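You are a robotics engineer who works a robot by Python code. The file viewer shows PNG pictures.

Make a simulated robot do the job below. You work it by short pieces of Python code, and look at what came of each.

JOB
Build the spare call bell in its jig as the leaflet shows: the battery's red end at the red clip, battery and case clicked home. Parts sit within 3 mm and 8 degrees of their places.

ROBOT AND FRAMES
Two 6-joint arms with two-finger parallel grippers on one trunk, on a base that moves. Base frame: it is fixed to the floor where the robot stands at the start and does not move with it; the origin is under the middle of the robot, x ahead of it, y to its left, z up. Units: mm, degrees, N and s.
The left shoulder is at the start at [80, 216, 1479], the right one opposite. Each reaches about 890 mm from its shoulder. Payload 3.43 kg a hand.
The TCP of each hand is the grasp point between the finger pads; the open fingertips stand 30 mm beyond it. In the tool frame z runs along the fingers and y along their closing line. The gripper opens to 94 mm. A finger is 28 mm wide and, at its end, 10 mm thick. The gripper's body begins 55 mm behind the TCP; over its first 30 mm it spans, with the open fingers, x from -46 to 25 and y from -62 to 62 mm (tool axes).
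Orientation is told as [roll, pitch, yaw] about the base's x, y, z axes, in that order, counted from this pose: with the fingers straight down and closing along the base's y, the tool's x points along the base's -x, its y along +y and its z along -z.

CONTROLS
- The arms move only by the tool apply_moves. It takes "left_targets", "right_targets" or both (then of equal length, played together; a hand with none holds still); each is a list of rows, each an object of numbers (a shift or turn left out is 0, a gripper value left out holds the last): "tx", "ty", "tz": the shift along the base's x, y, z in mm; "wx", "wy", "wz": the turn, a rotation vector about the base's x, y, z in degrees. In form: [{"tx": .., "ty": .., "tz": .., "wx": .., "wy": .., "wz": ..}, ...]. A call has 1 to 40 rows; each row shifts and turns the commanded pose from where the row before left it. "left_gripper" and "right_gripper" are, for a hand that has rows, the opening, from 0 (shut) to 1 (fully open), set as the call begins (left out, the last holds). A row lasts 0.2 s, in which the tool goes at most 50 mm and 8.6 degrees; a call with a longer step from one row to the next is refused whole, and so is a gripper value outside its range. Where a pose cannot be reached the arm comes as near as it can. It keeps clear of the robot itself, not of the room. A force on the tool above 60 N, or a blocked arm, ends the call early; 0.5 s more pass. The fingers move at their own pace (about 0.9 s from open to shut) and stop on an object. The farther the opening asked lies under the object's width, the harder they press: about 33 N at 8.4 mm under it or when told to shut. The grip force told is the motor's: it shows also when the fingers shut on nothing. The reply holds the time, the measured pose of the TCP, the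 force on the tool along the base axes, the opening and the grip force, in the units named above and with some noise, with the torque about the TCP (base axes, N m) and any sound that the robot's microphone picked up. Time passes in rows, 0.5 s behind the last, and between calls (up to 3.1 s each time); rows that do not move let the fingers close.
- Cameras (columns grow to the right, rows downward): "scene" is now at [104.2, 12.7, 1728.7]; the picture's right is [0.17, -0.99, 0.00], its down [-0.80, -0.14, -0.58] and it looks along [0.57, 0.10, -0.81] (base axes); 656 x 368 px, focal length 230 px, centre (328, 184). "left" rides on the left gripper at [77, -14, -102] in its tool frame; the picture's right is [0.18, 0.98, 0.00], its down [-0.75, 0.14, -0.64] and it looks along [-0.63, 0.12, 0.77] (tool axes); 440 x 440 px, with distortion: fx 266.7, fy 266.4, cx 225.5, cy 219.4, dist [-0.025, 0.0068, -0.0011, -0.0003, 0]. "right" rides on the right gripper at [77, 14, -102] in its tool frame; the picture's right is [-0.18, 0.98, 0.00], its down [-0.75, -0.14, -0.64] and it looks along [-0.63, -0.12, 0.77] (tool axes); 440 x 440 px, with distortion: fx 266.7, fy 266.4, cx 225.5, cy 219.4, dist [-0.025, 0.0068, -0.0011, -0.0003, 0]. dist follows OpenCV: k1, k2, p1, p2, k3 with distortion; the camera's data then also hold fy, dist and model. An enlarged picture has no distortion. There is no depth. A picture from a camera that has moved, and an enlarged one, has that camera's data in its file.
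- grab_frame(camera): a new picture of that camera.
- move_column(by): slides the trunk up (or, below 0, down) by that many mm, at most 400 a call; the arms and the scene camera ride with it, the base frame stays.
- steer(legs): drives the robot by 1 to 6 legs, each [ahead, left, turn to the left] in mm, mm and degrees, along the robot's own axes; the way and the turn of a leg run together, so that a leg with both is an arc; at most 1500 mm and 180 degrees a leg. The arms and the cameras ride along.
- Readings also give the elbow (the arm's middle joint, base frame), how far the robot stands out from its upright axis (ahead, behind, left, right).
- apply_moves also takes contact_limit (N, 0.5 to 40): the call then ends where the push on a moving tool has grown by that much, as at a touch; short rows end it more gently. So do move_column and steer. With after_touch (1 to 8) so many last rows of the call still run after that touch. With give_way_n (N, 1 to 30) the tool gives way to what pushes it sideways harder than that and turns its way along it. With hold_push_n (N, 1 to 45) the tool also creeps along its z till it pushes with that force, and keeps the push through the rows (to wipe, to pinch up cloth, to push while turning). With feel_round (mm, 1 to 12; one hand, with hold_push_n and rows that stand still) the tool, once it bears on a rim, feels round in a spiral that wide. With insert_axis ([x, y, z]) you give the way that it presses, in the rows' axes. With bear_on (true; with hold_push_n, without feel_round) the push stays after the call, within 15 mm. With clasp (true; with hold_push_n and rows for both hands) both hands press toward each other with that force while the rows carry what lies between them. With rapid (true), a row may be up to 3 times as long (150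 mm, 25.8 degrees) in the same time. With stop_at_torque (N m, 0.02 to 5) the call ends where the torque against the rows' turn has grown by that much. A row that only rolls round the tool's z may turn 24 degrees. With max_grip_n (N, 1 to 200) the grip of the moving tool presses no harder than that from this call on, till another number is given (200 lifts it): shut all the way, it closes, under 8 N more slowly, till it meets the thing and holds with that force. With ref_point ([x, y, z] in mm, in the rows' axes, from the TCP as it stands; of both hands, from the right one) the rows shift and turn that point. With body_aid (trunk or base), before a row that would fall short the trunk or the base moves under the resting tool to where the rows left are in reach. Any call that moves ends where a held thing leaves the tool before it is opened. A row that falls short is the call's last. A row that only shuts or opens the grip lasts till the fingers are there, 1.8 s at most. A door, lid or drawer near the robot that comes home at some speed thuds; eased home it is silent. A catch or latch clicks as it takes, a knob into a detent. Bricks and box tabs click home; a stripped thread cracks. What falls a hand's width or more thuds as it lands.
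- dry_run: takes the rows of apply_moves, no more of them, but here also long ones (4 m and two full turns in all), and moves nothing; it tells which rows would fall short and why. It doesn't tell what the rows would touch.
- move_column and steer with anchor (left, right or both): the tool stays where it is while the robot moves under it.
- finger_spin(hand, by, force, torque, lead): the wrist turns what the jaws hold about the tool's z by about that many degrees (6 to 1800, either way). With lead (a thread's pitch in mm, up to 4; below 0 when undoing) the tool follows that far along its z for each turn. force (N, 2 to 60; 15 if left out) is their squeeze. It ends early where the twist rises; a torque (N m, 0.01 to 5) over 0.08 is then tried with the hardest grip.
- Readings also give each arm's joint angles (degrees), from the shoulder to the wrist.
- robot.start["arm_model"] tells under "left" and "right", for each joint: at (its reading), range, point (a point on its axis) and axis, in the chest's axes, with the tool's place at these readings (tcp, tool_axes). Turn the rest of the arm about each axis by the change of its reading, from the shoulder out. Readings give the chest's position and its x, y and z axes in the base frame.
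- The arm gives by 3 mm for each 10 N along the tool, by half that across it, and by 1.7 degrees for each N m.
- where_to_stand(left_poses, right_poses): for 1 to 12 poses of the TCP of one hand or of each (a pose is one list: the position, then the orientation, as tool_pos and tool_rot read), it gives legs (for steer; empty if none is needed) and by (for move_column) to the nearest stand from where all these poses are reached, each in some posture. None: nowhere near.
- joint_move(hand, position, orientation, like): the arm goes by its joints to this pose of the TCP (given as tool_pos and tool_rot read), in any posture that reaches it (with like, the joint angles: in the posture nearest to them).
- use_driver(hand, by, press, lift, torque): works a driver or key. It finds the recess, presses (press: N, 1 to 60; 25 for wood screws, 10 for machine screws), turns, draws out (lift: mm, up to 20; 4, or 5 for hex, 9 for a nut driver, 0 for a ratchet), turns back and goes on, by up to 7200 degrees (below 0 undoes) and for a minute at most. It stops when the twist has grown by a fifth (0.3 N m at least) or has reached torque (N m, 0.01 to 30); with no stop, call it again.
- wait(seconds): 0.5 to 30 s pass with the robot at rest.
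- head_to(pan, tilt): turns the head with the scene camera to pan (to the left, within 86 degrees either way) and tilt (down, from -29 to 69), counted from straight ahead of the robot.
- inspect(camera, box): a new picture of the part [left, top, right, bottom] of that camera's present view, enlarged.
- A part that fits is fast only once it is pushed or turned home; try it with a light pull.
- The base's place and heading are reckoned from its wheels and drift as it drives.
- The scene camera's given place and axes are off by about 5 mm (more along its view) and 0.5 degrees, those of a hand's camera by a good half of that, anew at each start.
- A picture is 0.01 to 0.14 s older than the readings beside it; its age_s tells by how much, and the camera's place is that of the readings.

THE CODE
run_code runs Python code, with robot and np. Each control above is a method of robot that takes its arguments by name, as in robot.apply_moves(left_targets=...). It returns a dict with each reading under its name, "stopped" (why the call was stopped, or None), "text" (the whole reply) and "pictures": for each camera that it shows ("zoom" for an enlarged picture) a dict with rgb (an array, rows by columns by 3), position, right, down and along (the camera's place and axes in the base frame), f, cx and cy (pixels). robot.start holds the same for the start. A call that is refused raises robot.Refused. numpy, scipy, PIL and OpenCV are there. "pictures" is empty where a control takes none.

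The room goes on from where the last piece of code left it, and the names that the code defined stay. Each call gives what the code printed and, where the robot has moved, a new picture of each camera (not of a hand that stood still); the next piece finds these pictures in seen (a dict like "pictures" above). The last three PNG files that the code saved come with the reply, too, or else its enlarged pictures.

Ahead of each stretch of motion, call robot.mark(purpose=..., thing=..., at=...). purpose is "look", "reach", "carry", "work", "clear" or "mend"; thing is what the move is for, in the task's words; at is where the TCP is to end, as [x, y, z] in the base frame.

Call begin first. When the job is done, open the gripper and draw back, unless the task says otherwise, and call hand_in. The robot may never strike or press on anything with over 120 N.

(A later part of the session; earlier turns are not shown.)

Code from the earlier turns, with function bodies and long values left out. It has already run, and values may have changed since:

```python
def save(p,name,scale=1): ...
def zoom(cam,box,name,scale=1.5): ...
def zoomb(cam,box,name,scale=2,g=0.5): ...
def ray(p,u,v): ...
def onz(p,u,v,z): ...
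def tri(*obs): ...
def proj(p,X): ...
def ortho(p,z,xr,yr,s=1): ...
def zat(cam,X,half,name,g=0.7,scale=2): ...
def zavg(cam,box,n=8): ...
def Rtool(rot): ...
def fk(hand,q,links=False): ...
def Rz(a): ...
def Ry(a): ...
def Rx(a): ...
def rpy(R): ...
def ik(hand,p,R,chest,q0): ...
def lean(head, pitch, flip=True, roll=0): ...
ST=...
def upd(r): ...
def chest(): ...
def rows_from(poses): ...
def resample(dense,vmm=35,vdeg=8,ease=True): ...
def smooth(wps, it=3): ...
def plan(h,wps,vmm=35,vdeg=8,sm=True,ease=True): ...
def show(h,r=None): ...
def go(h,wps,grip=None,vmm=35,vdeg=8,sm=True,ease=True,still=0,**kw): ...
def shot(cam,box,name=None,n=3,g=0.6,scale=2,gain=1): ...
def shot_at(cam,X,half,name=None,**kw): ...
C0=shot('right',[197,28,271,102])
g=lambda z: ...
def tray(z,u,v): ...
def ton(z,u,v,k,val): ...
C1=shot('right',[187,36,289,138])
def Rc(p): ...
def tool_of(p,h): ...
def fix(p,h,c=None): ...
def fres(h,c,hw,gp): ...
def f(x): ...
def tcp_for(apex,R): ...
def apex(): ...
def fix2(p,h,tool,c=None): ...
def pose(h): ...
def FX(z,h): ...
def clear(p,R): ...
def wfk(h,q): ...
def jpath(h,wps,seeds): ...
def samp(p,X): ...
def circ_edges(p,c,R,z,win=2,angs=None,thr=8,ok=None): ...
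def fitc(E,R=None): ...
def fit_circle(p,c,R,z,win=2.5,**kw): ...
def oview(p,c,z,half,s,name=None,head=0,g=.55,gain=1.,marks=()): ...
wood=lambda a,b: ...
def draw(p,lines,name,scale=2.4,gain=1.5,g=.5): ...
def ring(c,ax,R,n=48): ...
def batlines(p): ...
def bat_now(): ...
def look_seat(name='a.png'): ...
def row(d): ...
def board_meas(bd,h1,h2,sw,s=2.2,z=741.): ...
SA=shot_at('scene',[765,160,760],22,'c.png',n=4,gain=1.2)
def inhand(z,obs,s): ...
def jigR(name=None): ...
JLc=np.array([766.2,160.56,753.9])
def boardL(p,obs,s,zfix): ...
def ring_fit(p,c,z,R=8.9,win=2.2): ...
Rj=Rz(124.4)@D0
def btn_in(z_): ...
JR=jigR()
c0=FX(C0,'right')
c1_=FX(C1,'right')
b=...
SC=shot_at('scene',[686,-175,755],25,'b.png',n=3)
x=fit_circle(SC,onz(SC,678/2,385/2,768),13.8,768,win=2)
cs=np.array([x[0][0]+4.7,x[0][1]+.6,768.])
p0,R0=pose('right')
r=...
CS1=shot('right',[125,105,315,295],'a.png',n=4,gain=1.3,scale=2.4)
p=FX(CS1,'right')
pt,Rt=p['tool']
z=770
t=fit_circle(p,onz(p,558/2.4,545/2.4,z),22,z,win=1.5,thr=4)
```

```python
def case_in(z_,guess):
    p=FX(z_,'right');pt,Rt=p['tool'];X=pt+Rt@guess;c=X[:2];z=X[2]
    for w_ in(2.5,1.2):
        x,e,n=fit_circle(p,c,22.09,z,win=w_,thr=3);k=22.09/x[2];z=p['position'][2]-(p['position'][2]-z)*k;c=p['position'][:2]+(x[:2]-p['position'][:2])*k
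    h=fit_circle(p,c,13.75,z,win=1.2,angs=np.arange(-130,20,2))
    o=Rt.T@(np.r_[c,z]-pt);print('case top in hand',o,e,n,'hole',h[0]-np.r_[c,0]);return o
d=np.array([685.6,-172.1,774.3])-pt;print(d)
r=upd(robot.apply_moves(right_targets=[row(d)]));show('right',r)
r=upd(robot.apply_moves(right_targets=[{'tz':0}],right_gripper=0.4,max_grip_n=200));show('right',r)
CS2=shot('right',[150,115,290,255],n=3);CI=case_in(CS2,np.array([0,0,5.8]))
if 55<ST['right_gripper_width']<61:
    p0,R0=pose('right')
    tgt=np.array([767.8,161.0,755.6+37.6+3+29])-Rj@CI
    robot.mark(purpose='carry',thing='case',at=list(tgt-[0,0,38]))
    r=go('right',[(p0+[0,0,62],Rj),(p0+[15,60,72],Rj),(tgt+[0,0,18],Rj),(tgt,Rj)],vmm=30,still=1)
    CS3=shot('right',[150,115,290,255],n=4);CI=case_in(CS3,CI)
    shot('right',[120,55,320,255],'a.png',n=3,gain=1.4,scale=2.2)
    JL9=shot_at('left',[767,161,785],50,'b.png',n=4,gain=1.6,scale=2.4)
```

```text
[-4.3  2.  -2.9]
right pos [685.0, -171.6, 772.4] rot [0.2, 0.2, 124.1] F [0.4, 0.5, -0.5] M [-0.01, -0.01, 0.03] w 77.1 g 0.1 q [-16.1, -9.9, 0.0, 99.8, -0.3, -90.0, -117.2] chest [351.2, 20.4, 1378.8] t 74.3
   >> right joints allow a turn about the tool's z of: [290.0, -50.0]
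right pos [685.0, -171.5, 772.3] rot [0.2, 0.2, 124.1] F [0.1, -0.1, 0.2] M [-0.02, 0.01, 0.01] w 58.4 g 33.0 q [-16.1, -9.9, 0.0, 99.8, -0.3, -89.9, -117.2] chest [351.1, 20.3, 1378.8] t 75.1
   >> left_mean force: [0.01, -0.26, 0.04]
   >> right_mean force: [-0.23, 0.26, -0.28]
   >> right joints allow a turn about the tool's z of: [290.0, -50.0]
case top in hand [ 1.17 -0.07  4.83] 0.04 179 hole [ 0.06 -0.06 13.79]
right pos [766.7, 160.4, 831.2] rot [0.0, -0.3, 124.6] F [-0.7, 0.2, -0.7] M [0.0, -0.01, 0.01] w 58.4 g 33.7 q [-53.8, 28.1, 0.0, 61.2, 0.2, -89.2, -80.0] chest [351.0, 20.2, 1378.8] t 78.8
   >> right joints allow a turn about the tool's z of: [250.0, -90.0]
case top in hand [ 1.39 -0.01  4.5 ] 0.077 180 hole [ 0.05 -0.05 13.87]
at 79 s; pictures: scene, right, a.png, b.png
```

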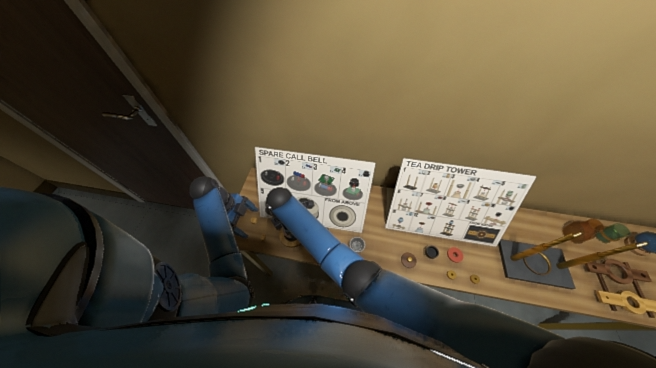

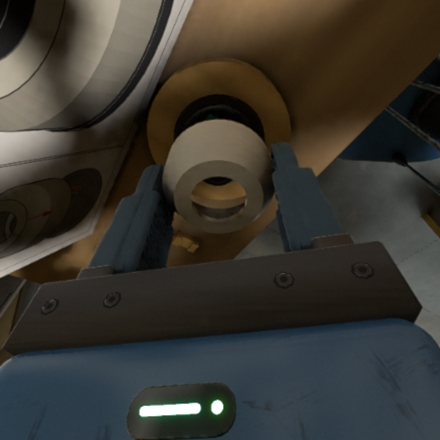

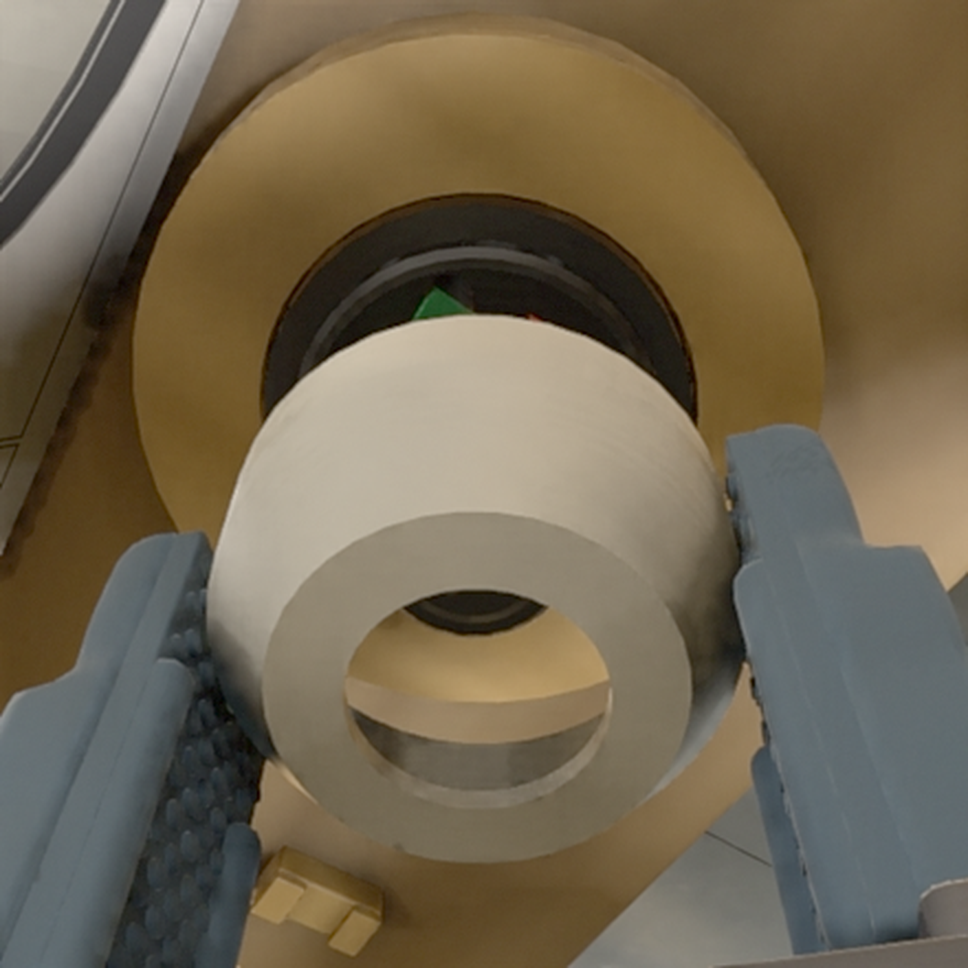

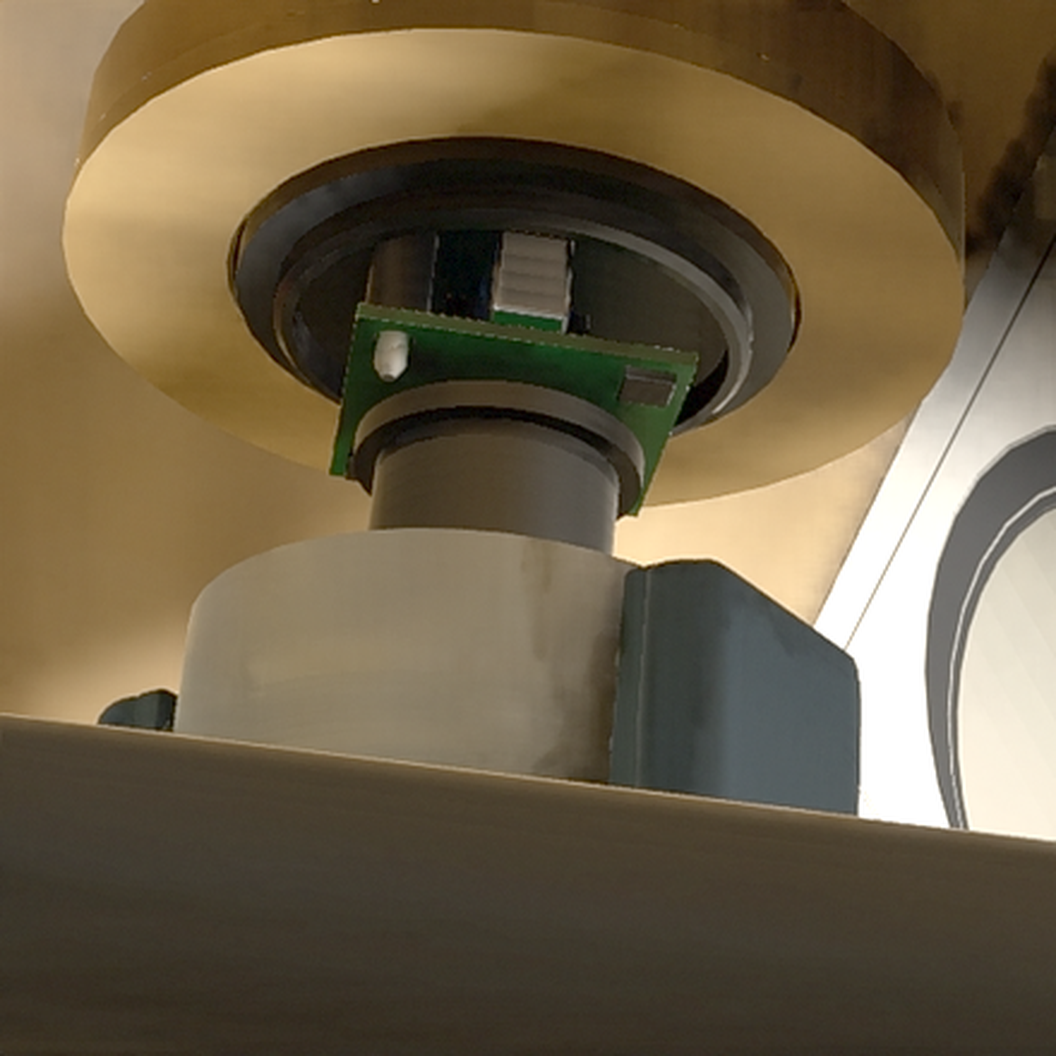

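```python
CI=np.array([1.25,-.05,4.7])
def case_off():
    global JR
    JR=jigR();pt,Rt=pose('right');o=pt+Rt@(CI+[0,0,29])-JR;print('case bottom - jig',o,'top',pt+Rt@CI-JR);return o
wood=lambda a,b:a[0]>a[2]*1.45
o=case_off()
p9=FX(JL9,'left');print('left: bottom rim',fit_circle(p9,JLc+o,29.7,JLc[2]+o[2],win=2.5,angs=np.arange(65,160,2),thr=4)[0]-np.r_[JLc[:2],0])
dxy=np.array([.4,-.3])-o[:2];dz=o[2]-12.6
rows=[row(np.r_[dxy,-3])]+[{'tz':-(dz-3-3)/6}]*6+[{'tz':-1.5}]*2
if np.linalg.norm(dxy)<4:
    r=upd(robot.apply_moves(right_targets=rows,contact_limit=4));show('right',r)
    o=case_off()
    CS4=shot('right',[150,95,300,245],'a.png',n=4,gain=1.4,scale=2.2)
    JL10=shot_at('left',[767,161,772],45,'b.png',n=4,gain=1.6,scale=2.4)
    p9=FX(JL10,'left');print('left: bottom rim',fit_circle(p9,JLc+o,29.7,JLc[2]+o[2],win=2.5,angs=np.arange(65,160,2),thr=4)[0]-np.r_[JLc[:2],0])
```

```text
jig by right cam [767.28 160.91  50.01] 755.0598109810543 0.082 134
case bottom - jig [ 0.07 -1.37 42.43] top [ 0.16 -1.49 71.43]
left: bottom rim [-0.02 -2.59 30.04]
right pos [767.0, 164.2, 800.1] rot [0.1, -0.2, 124.6] F [0.3, -0.7, -0.6] M [-0.03, 0.0, -0.02] w 58.4 g 32.8 q [-54.0, 29.8, 0.0, 52.9, 0.2, -82.6, -79.9] chest [351.1, 20.3, 1378.8] t 81.1
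   >> right joints allow a turn about the tool's z of: [250.0, -90.0]
jig by right cam [767.63 163.1   49.99] 754.279690235551 0.086 101
case bottom - jig [ 0.    0.16 12.12] top [ 0.1   0.11 41.12]
left: bottom rim [ 0.07 -0.83 30.08]
at 81 s; pictures: scene, right, a.png, b.png
```

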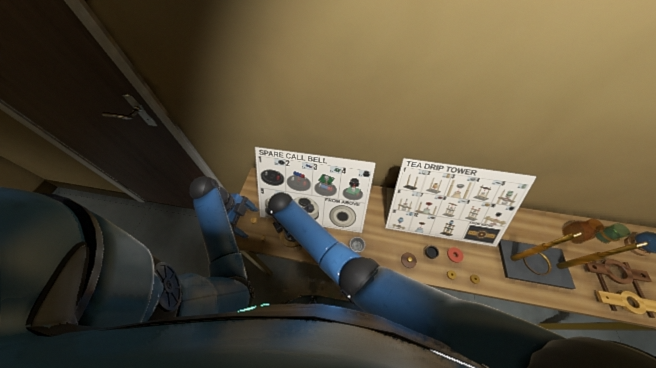

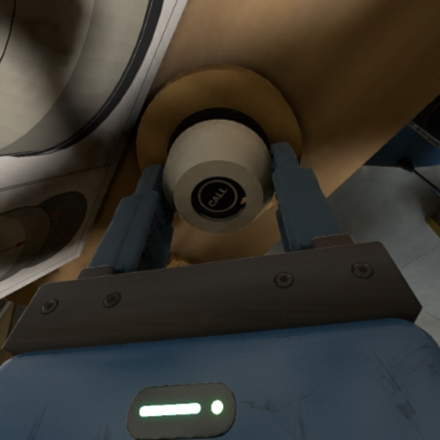

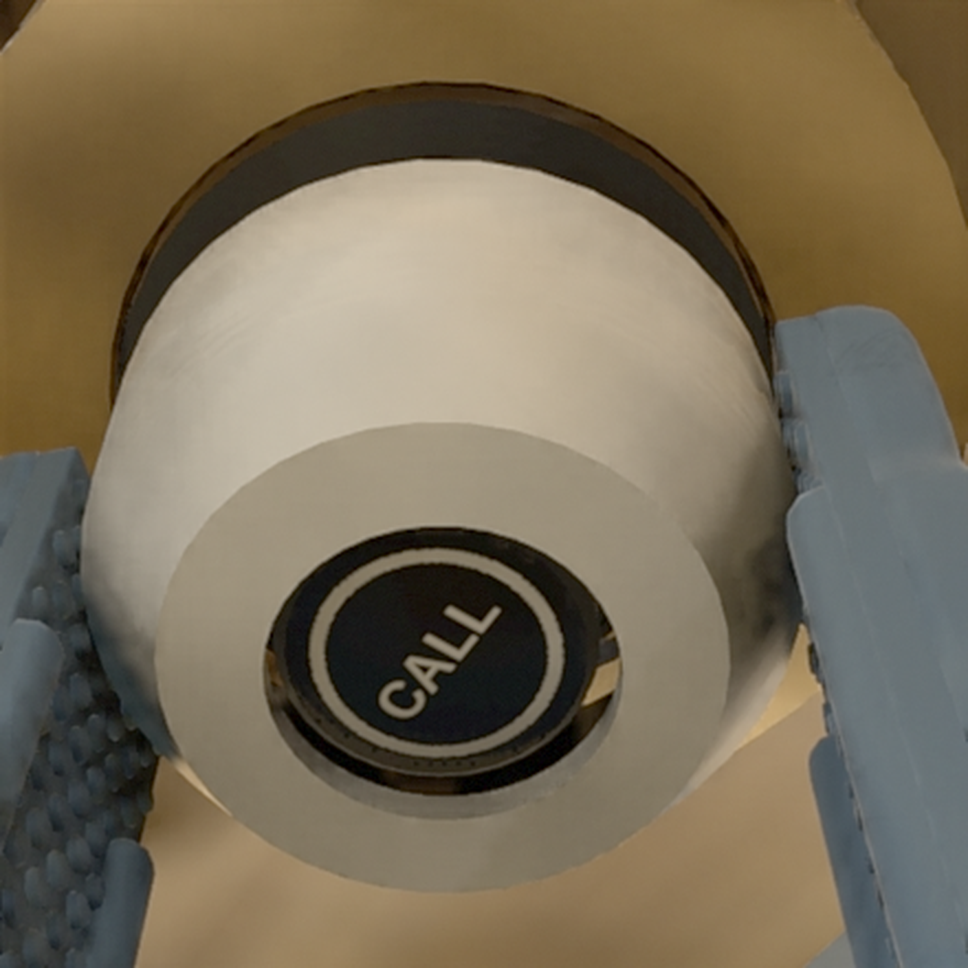

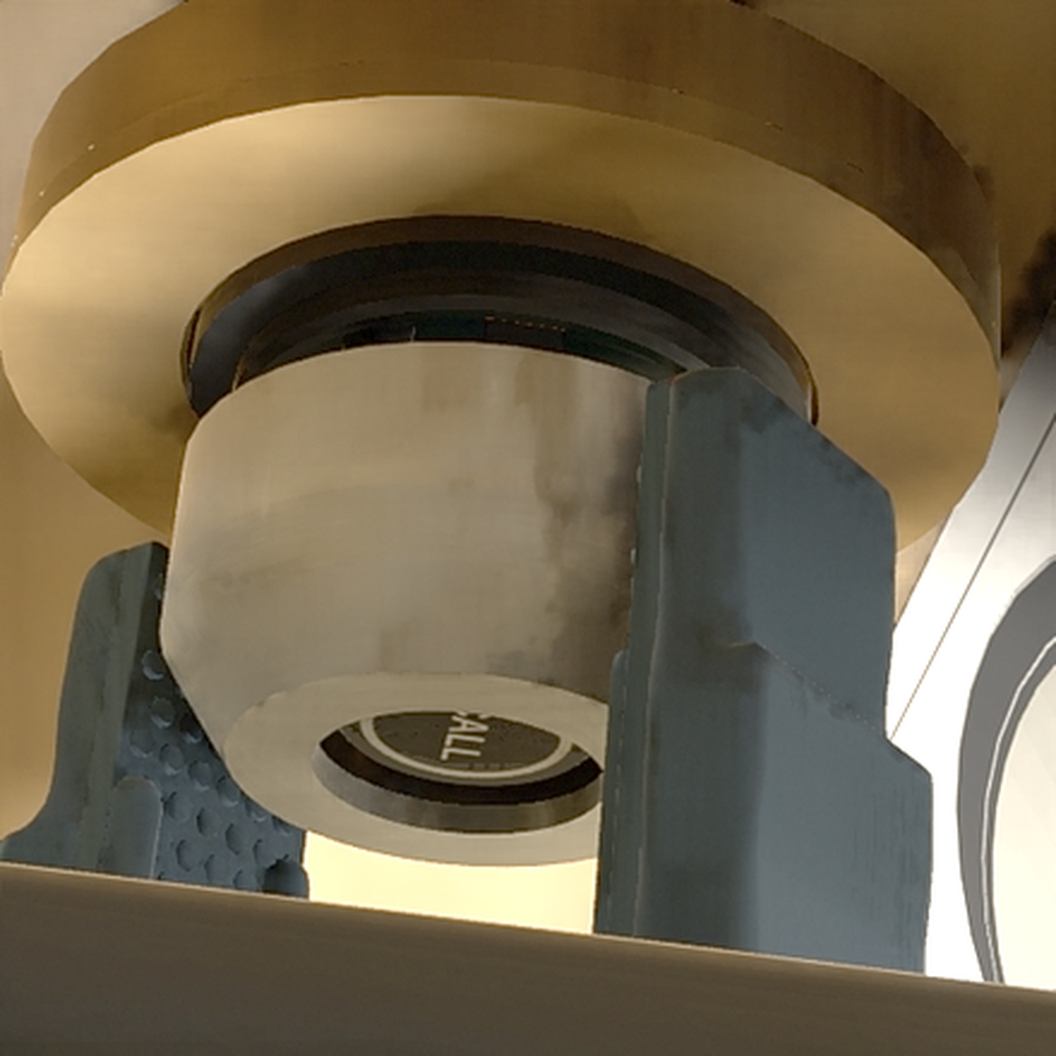

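```python
r=upd(robot.apply_moves(right_targets=[row([.35,-.2,-1.2])]+[{'tz':-1.0}]*11,contact_limit=5));show('right',r)
o=case_off()
CS5=shot('right',[150,95,300,245],'a.png',n=4,gain=1.4,scale=2.2)
JL11=shot_at('left',[767,161,772],45,'b.png',n=4,gain=1.6,scale=2.4)
```

```text
right pos [766.2, 162.1, 791.9] rot [0.1, -0.2, 124.6] F [-0.1, -0.7, 0.3] M [0.02, -0.01, -0.03] w 58.4 g 32.9 q [-53.9, 30.3, 0.0, 50.3, 0.2, -80.5, -79.9] chest [351.2, 20.4, 1378.8] t 84.0
   >> right joints allow a turn about the tool's z of: [250.0, -90.0]
   >> heard: snap
   >> stopped in row 12 (right hand): the force on the tool changed by as much as was asked; the commanded pose now lies on the row's line, as far along as the tool got
   STOP stopped in row 12 (right hand): the force on the tool changed by as much as was asked; the commanded pose now lies on the row's line, as far along as the tool got
jig by right cam [766.24 161.26  50.3 ] 755.262218098784 0.096 122
case bottom - jig [ 0.59 -0.1   2.93] top [ 0.69 -0.16 31.93]
at 84 s; pictures: scene, right, a.png, b.png
```

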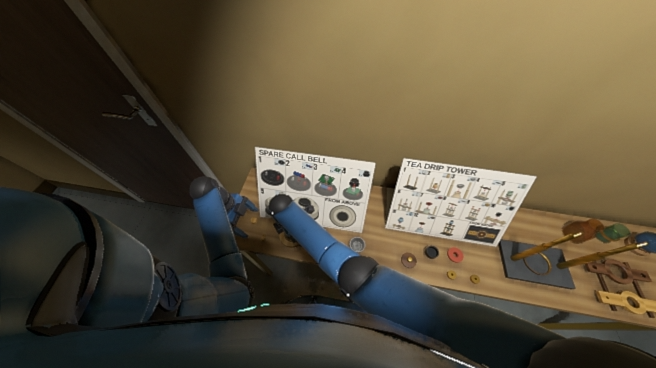

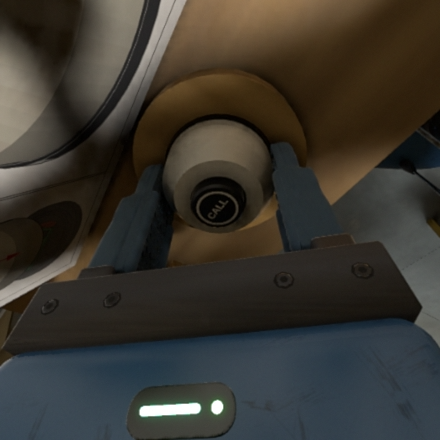

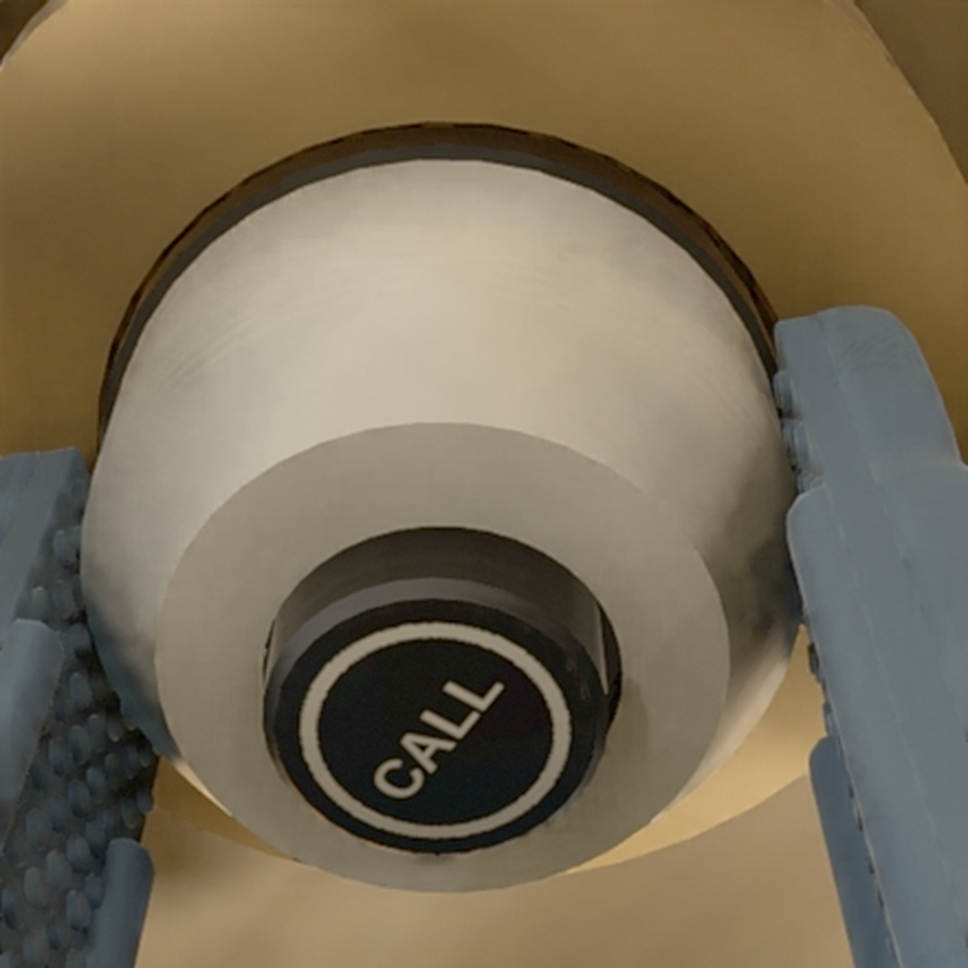

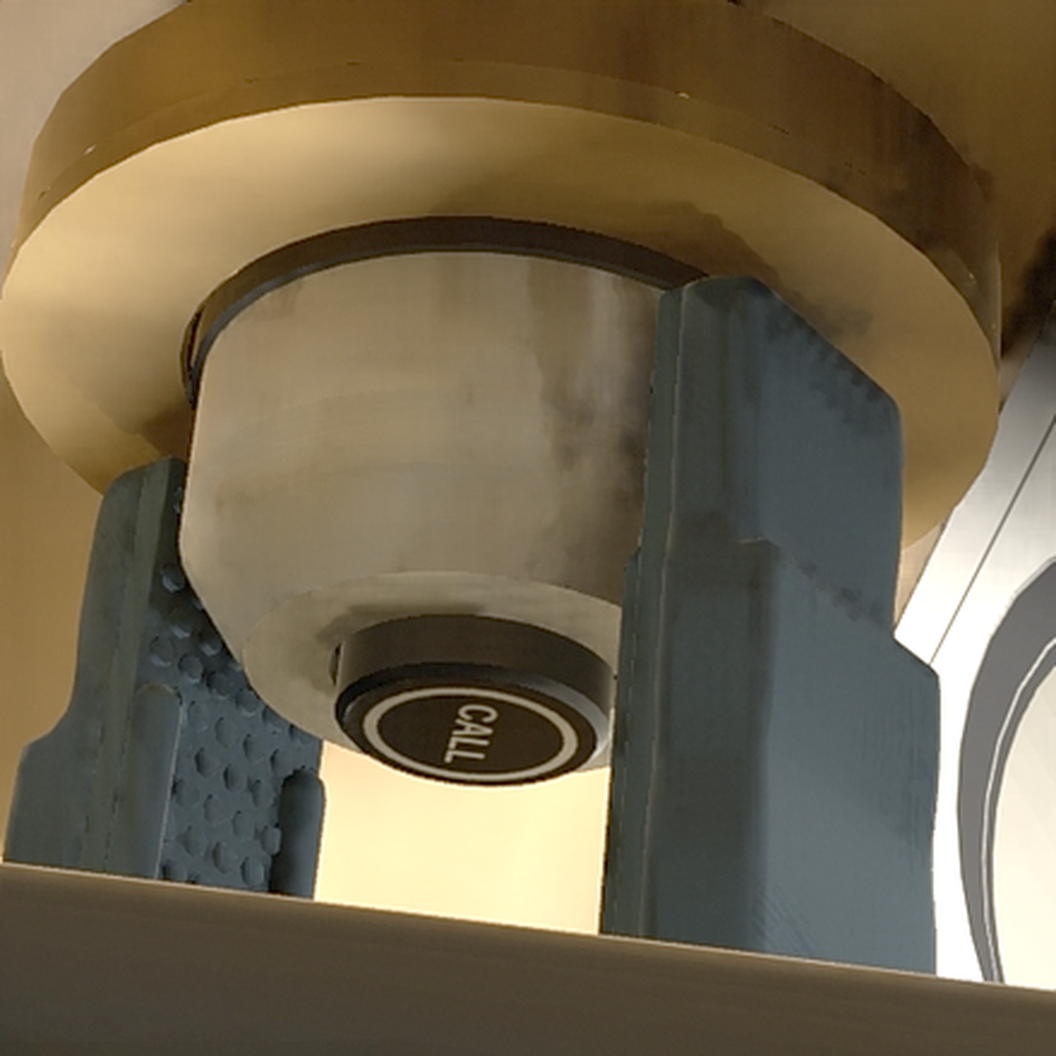

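```python
robot.mark(purpose='work',thing='case',at=list(pose('right')[0]))
r=upd(robot.apply_moves(right_targets=[{'tz':-1.0}]*8,contact_limit=14));show('right',r)
o=case_off()
A_=shot_at('left',[767,161,765],40,'a.png',n=4,gain=2,scale=2.2)
fz=max(0,ST['right_ft_force'][2])
r=upd(robot.apply_moves(right_targets=[{'tz':0.6+0.1*fz}]*3+[{'tz':0}]*2,contact_limit=3+fz));show('right',r)
o=case_off()
B_=shot_at('left',[767,161,765],40,'b.png',n=4,gain=2,scale=2.2)
```

```text
right pos [766.3, 162.3, 791.7] rot [0.1, 0.0, 124.6] F [-1.1, -0.6, 0.8] M [-0.05, 0.03, -0.02] w 58.4 g 33.3 q [-54.0, 30.5, 0.0, 49.8, 0.2, -80.4, -79.9] chest [350.8, 20.3, 1378.7] t 86.2
   >> right joints allow a turn about the tool's z of: [250.0, -90.0]
   >> stopped in row 8 (right hand): the force on the tool changed by as much as was asked; the commanded pose now lies on the row's line, as far along as the tool got
   STOP stopped in row 8 (right hand): the force on the tool changed by as much as was asked; the commanded pose now lies on the row's line, as far along as the tool got
jig by right cam [766.44 160.84  50.  ] 755.9795543706224 0.08 122
case bottom - jig [0.57 0.42 2.02] top [ 0.61  0.45 31.02]
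right pos [766.4, 162.1, 792.2] rot [0.0, -0.1, 124.6] F [-0.1, 0.1, 0.1] M [-0.01, 0.03, 0.01] w 58.4 g 33.2 q [-53.9, 30.3, 0.0, 50.3, 0.2, -80.5, -80.0] chest [351.2, 20.4, 1378.8] t 87.4
   >> left_mean force: [-0.13, -0.02, -0.02]
   >> right_mean force: [-0.03, 0.09, -0.79]
   >> right joints allow a turn about the tool's z of: [250.0, -90.0]
jig by right cam [766.55 160.88  50.  ] 755.9332152350506 0.078 121
case bottom - jig [0.57 0.27 2.56] top [ 0.6   0.23 31.56]
at 87 s; pictures: scene, a.png, b.png
```

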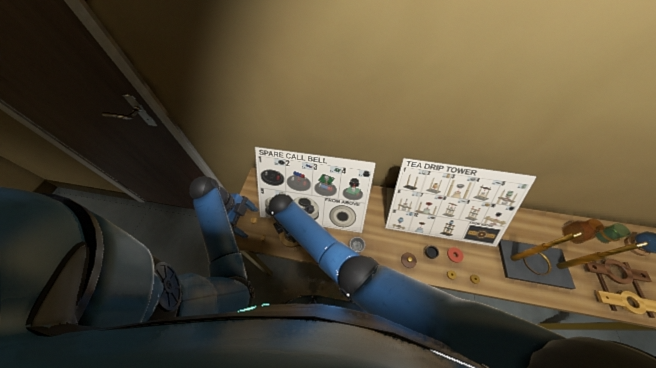

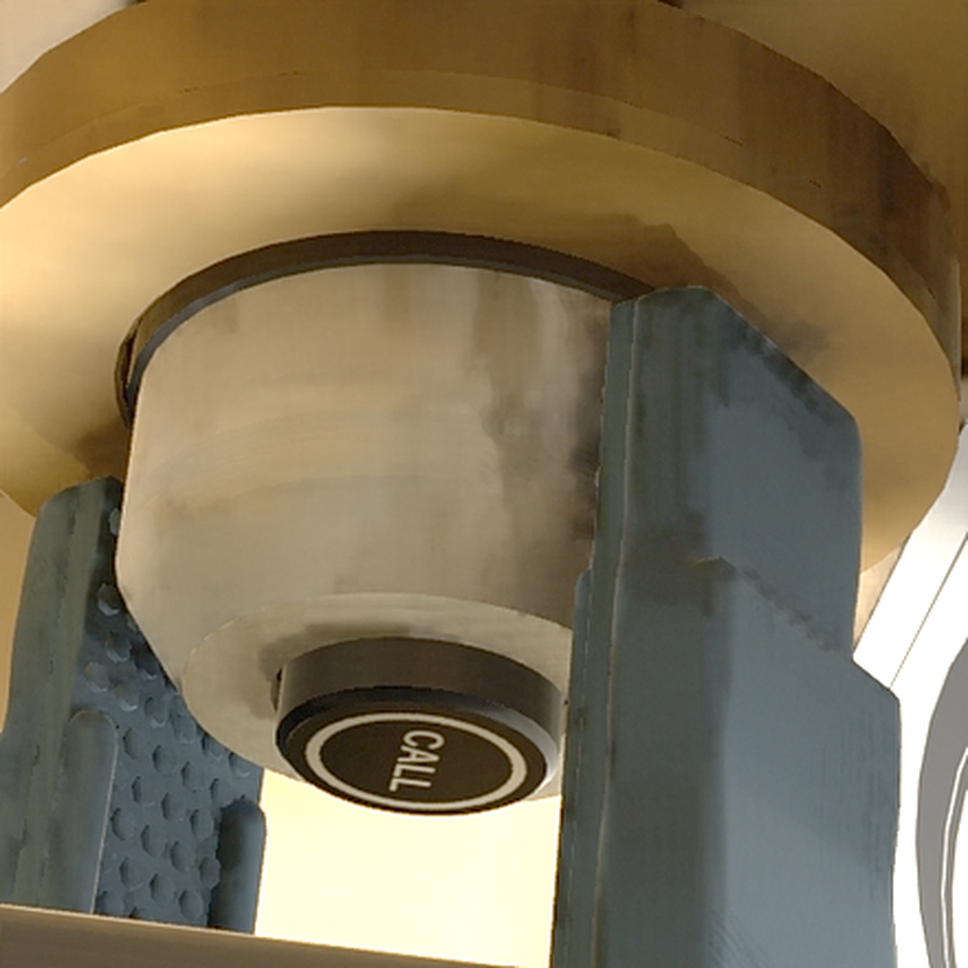

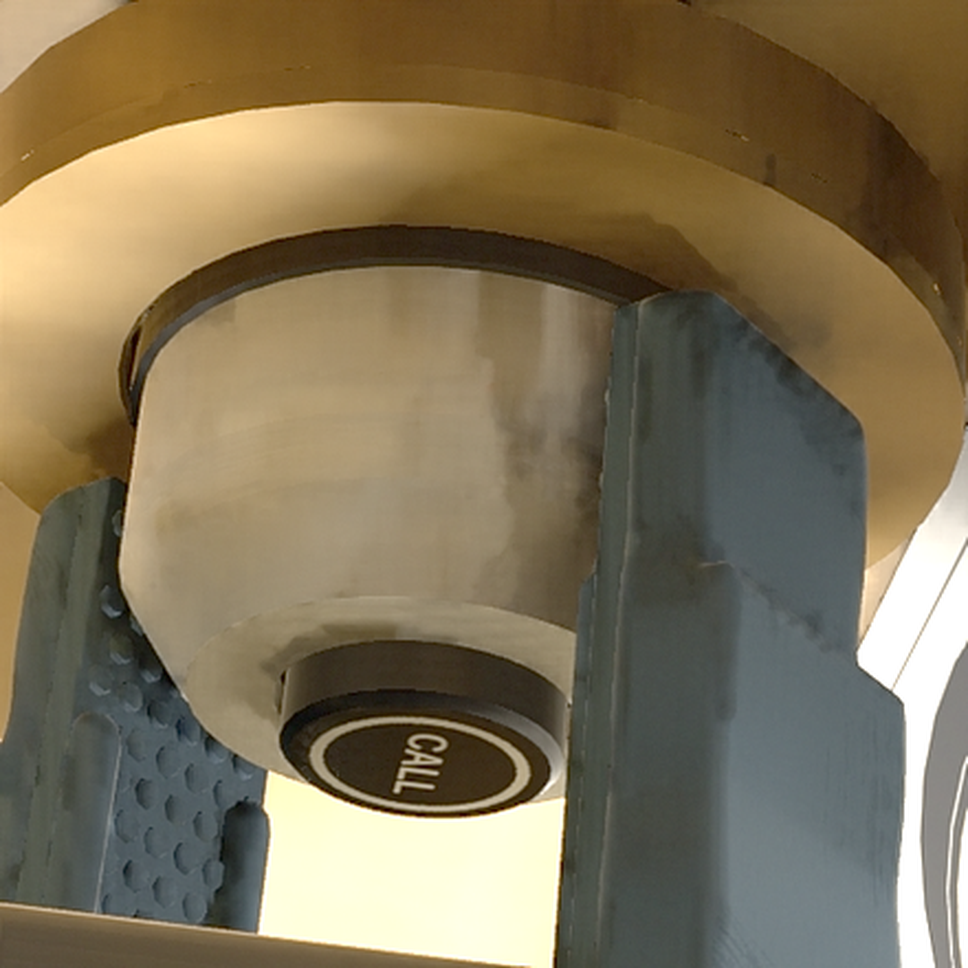

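```python
r=upd(robot.apply_moves(right_targets=[{'tz':-1.0}]*3,contact_limit=3));show('right',r)
p0,R0=pose('right')
robot.mark(purpose='clear',thing='call bell',at=[690,40,872])
r=upd(robot.apply_moves(right_targets=[{'tz':0},{'tz':0},{'tz':0}]+rows_from(plan('right',[(p0+[0,0,55],R0),(p0+[-15,-25,76],R0),([690,40,872],R0)],vmm=25)),right_gripper=0.85));show('right',r)
F1=shot_at('left',[767,161,770],48,'a.png',n=4,gain=1.4,scale=2.2)
F2=shot_at('scene',[775,130,780],42,'b.png',n=3,g=.7)
F3=shot_at('scene',[740,-120,760],130,'c.png',n=2,g=.7)
p=FX(F1,'left');j=fit_circle(p,JLc,50,JLc[2],win=2,ok=wood);print('jig',j)
print('case rim',fit_circle(p,j[0],30,JLc[2]+2.7,win=1.2,angs=np.arange(20,160,2),thr=4)[0]-np.r_[j[0][:2],0])
print('button',ring_fit(p,j[0],JLc[2]+37.7,9.43)[0]-np.r_[j[0][:2],0])
```

```text
right pos [766.3, 162.4, 791.8] rot [0.0, -0.1, 124.6] F [-0.9, 0.5, 0.6] M [-0.03, 0.0, 0.01] w 58.4 g 33.2 q [-53.9, 30.4, 0.0, 50.0, 0.2, -80.4, -79.9] chest [351.0, 20.4, 1378.8] t 88.6
   >> right joints allow a turn about the tool's z of: [250.0, -90.0]
   >> stopped in row 3 (right hand): the force on the tool changed by as much as was asked; the commanded pose now lies on the row's line, as far along as the tool got
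   STOP stopped in row 3 (right hand): the force on the tool changed by as much as was asked; the commanded pose now lies on the row's line, as far along as the tool got
right pos [689.5, 39.4, 870.3] rot [-0.3, -0.3, 124.6] F [-0.2, 0.3, 0.4] M [-0.05, -0.01, -0.02] w 80.1 g 0.0 q [-48.9, 4.8, 0.0, 101.9, 0.3, -106.4, -84.9] chest [351.0, 20.2, 1378.8] t 91.8
   >> right joints allow a turn about the tool's z of: [250.0, -80.0]
jig (array([766.6 , 160.77,  49.99]), 0.042, 136)
case rim [ 0.57  1.21 29.7 ]
button [0.79 1.82 9.39]
at 92 s; pictures: scene, right, a.png, b.png, c.png
```

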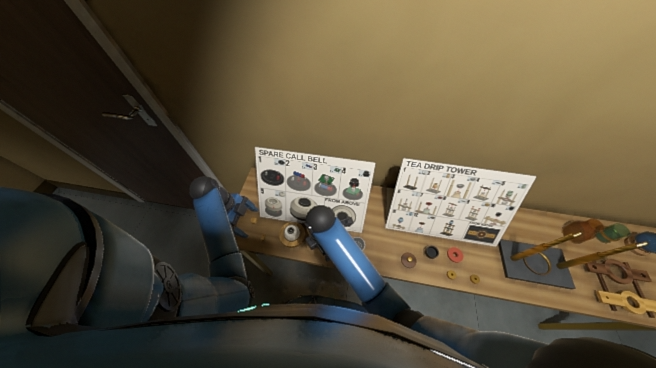

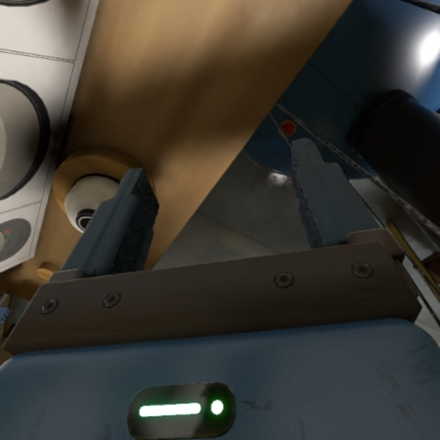

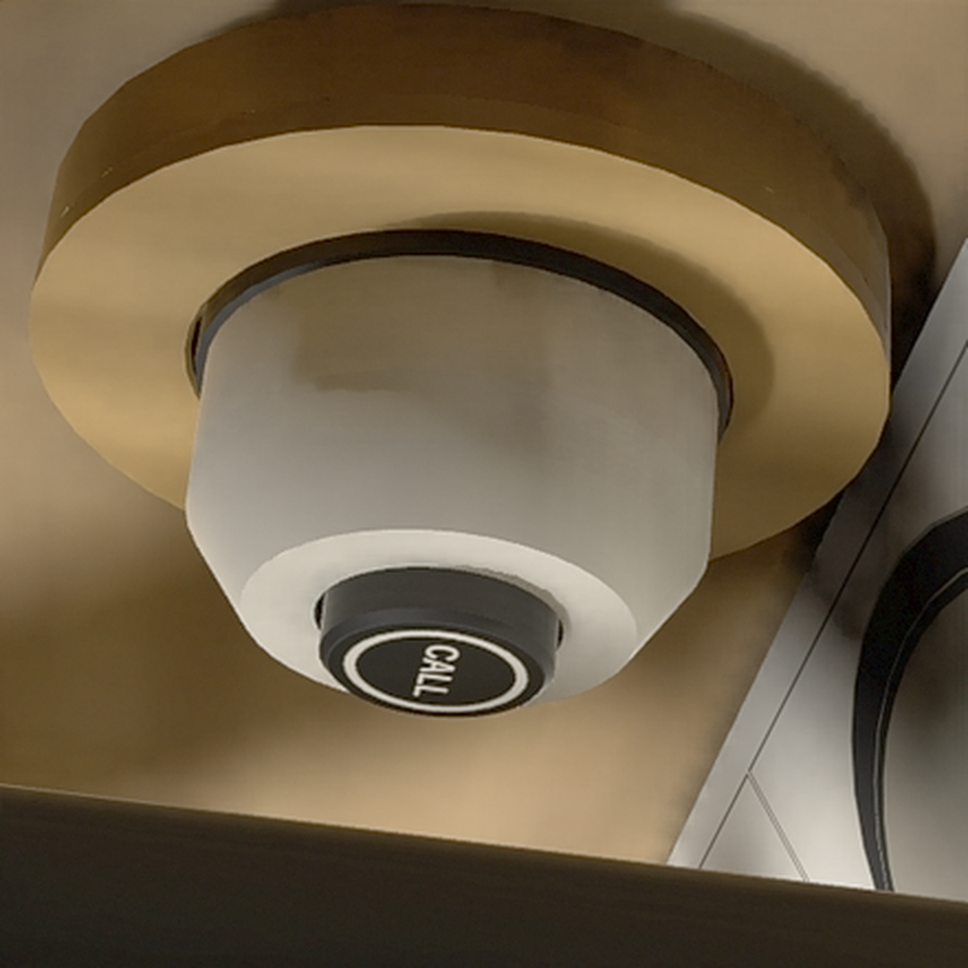

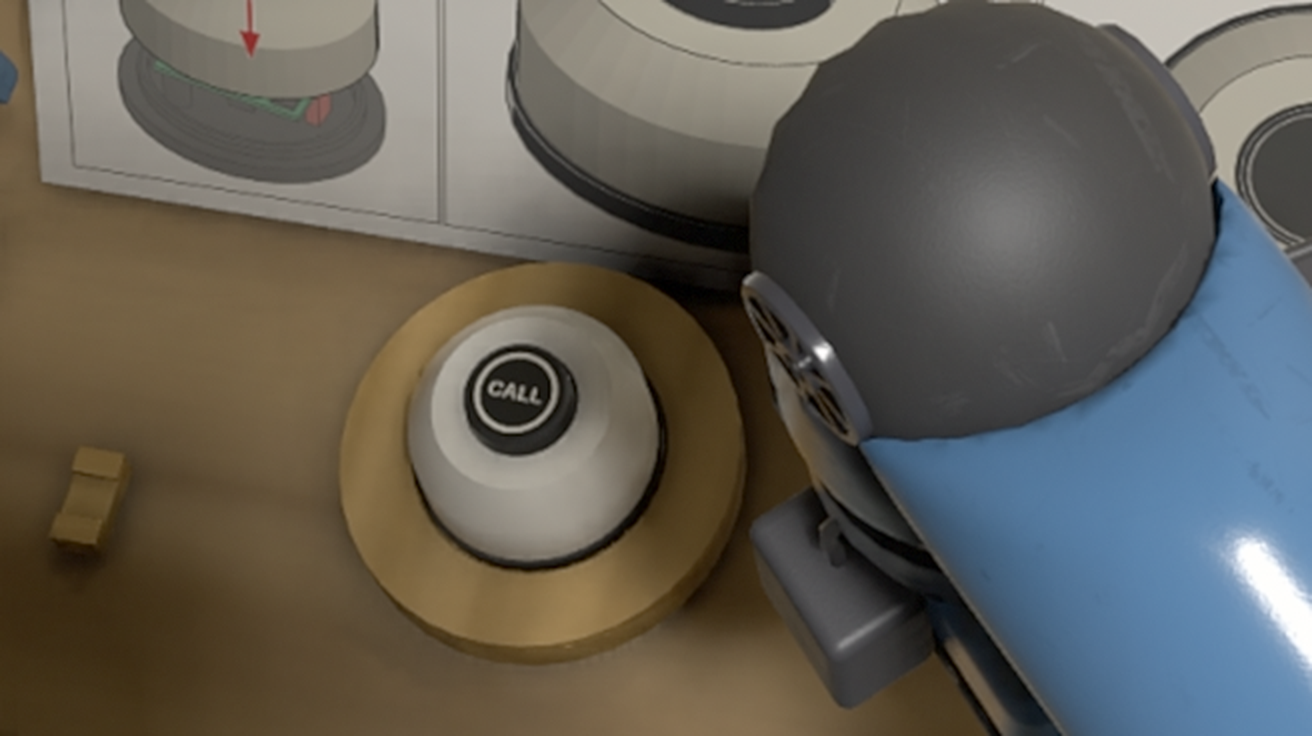

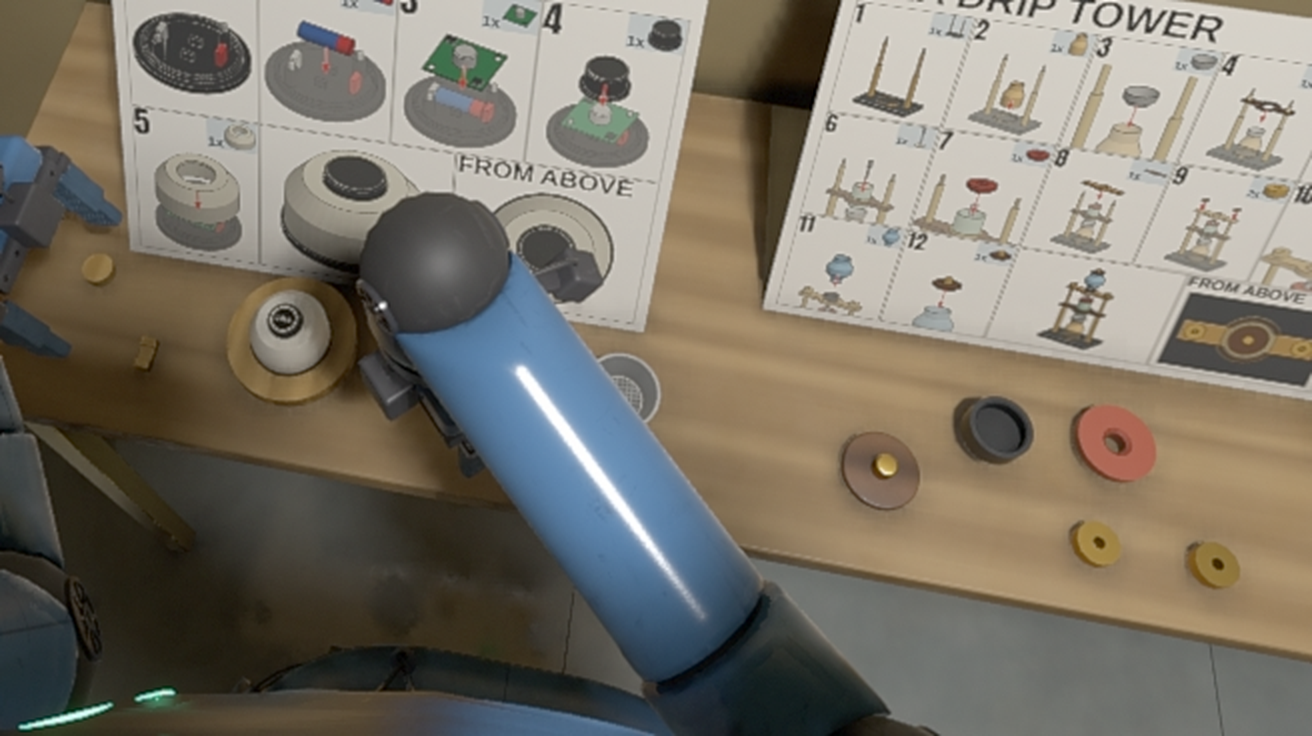

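Request:
hand_in()

```text
Handed in.
```

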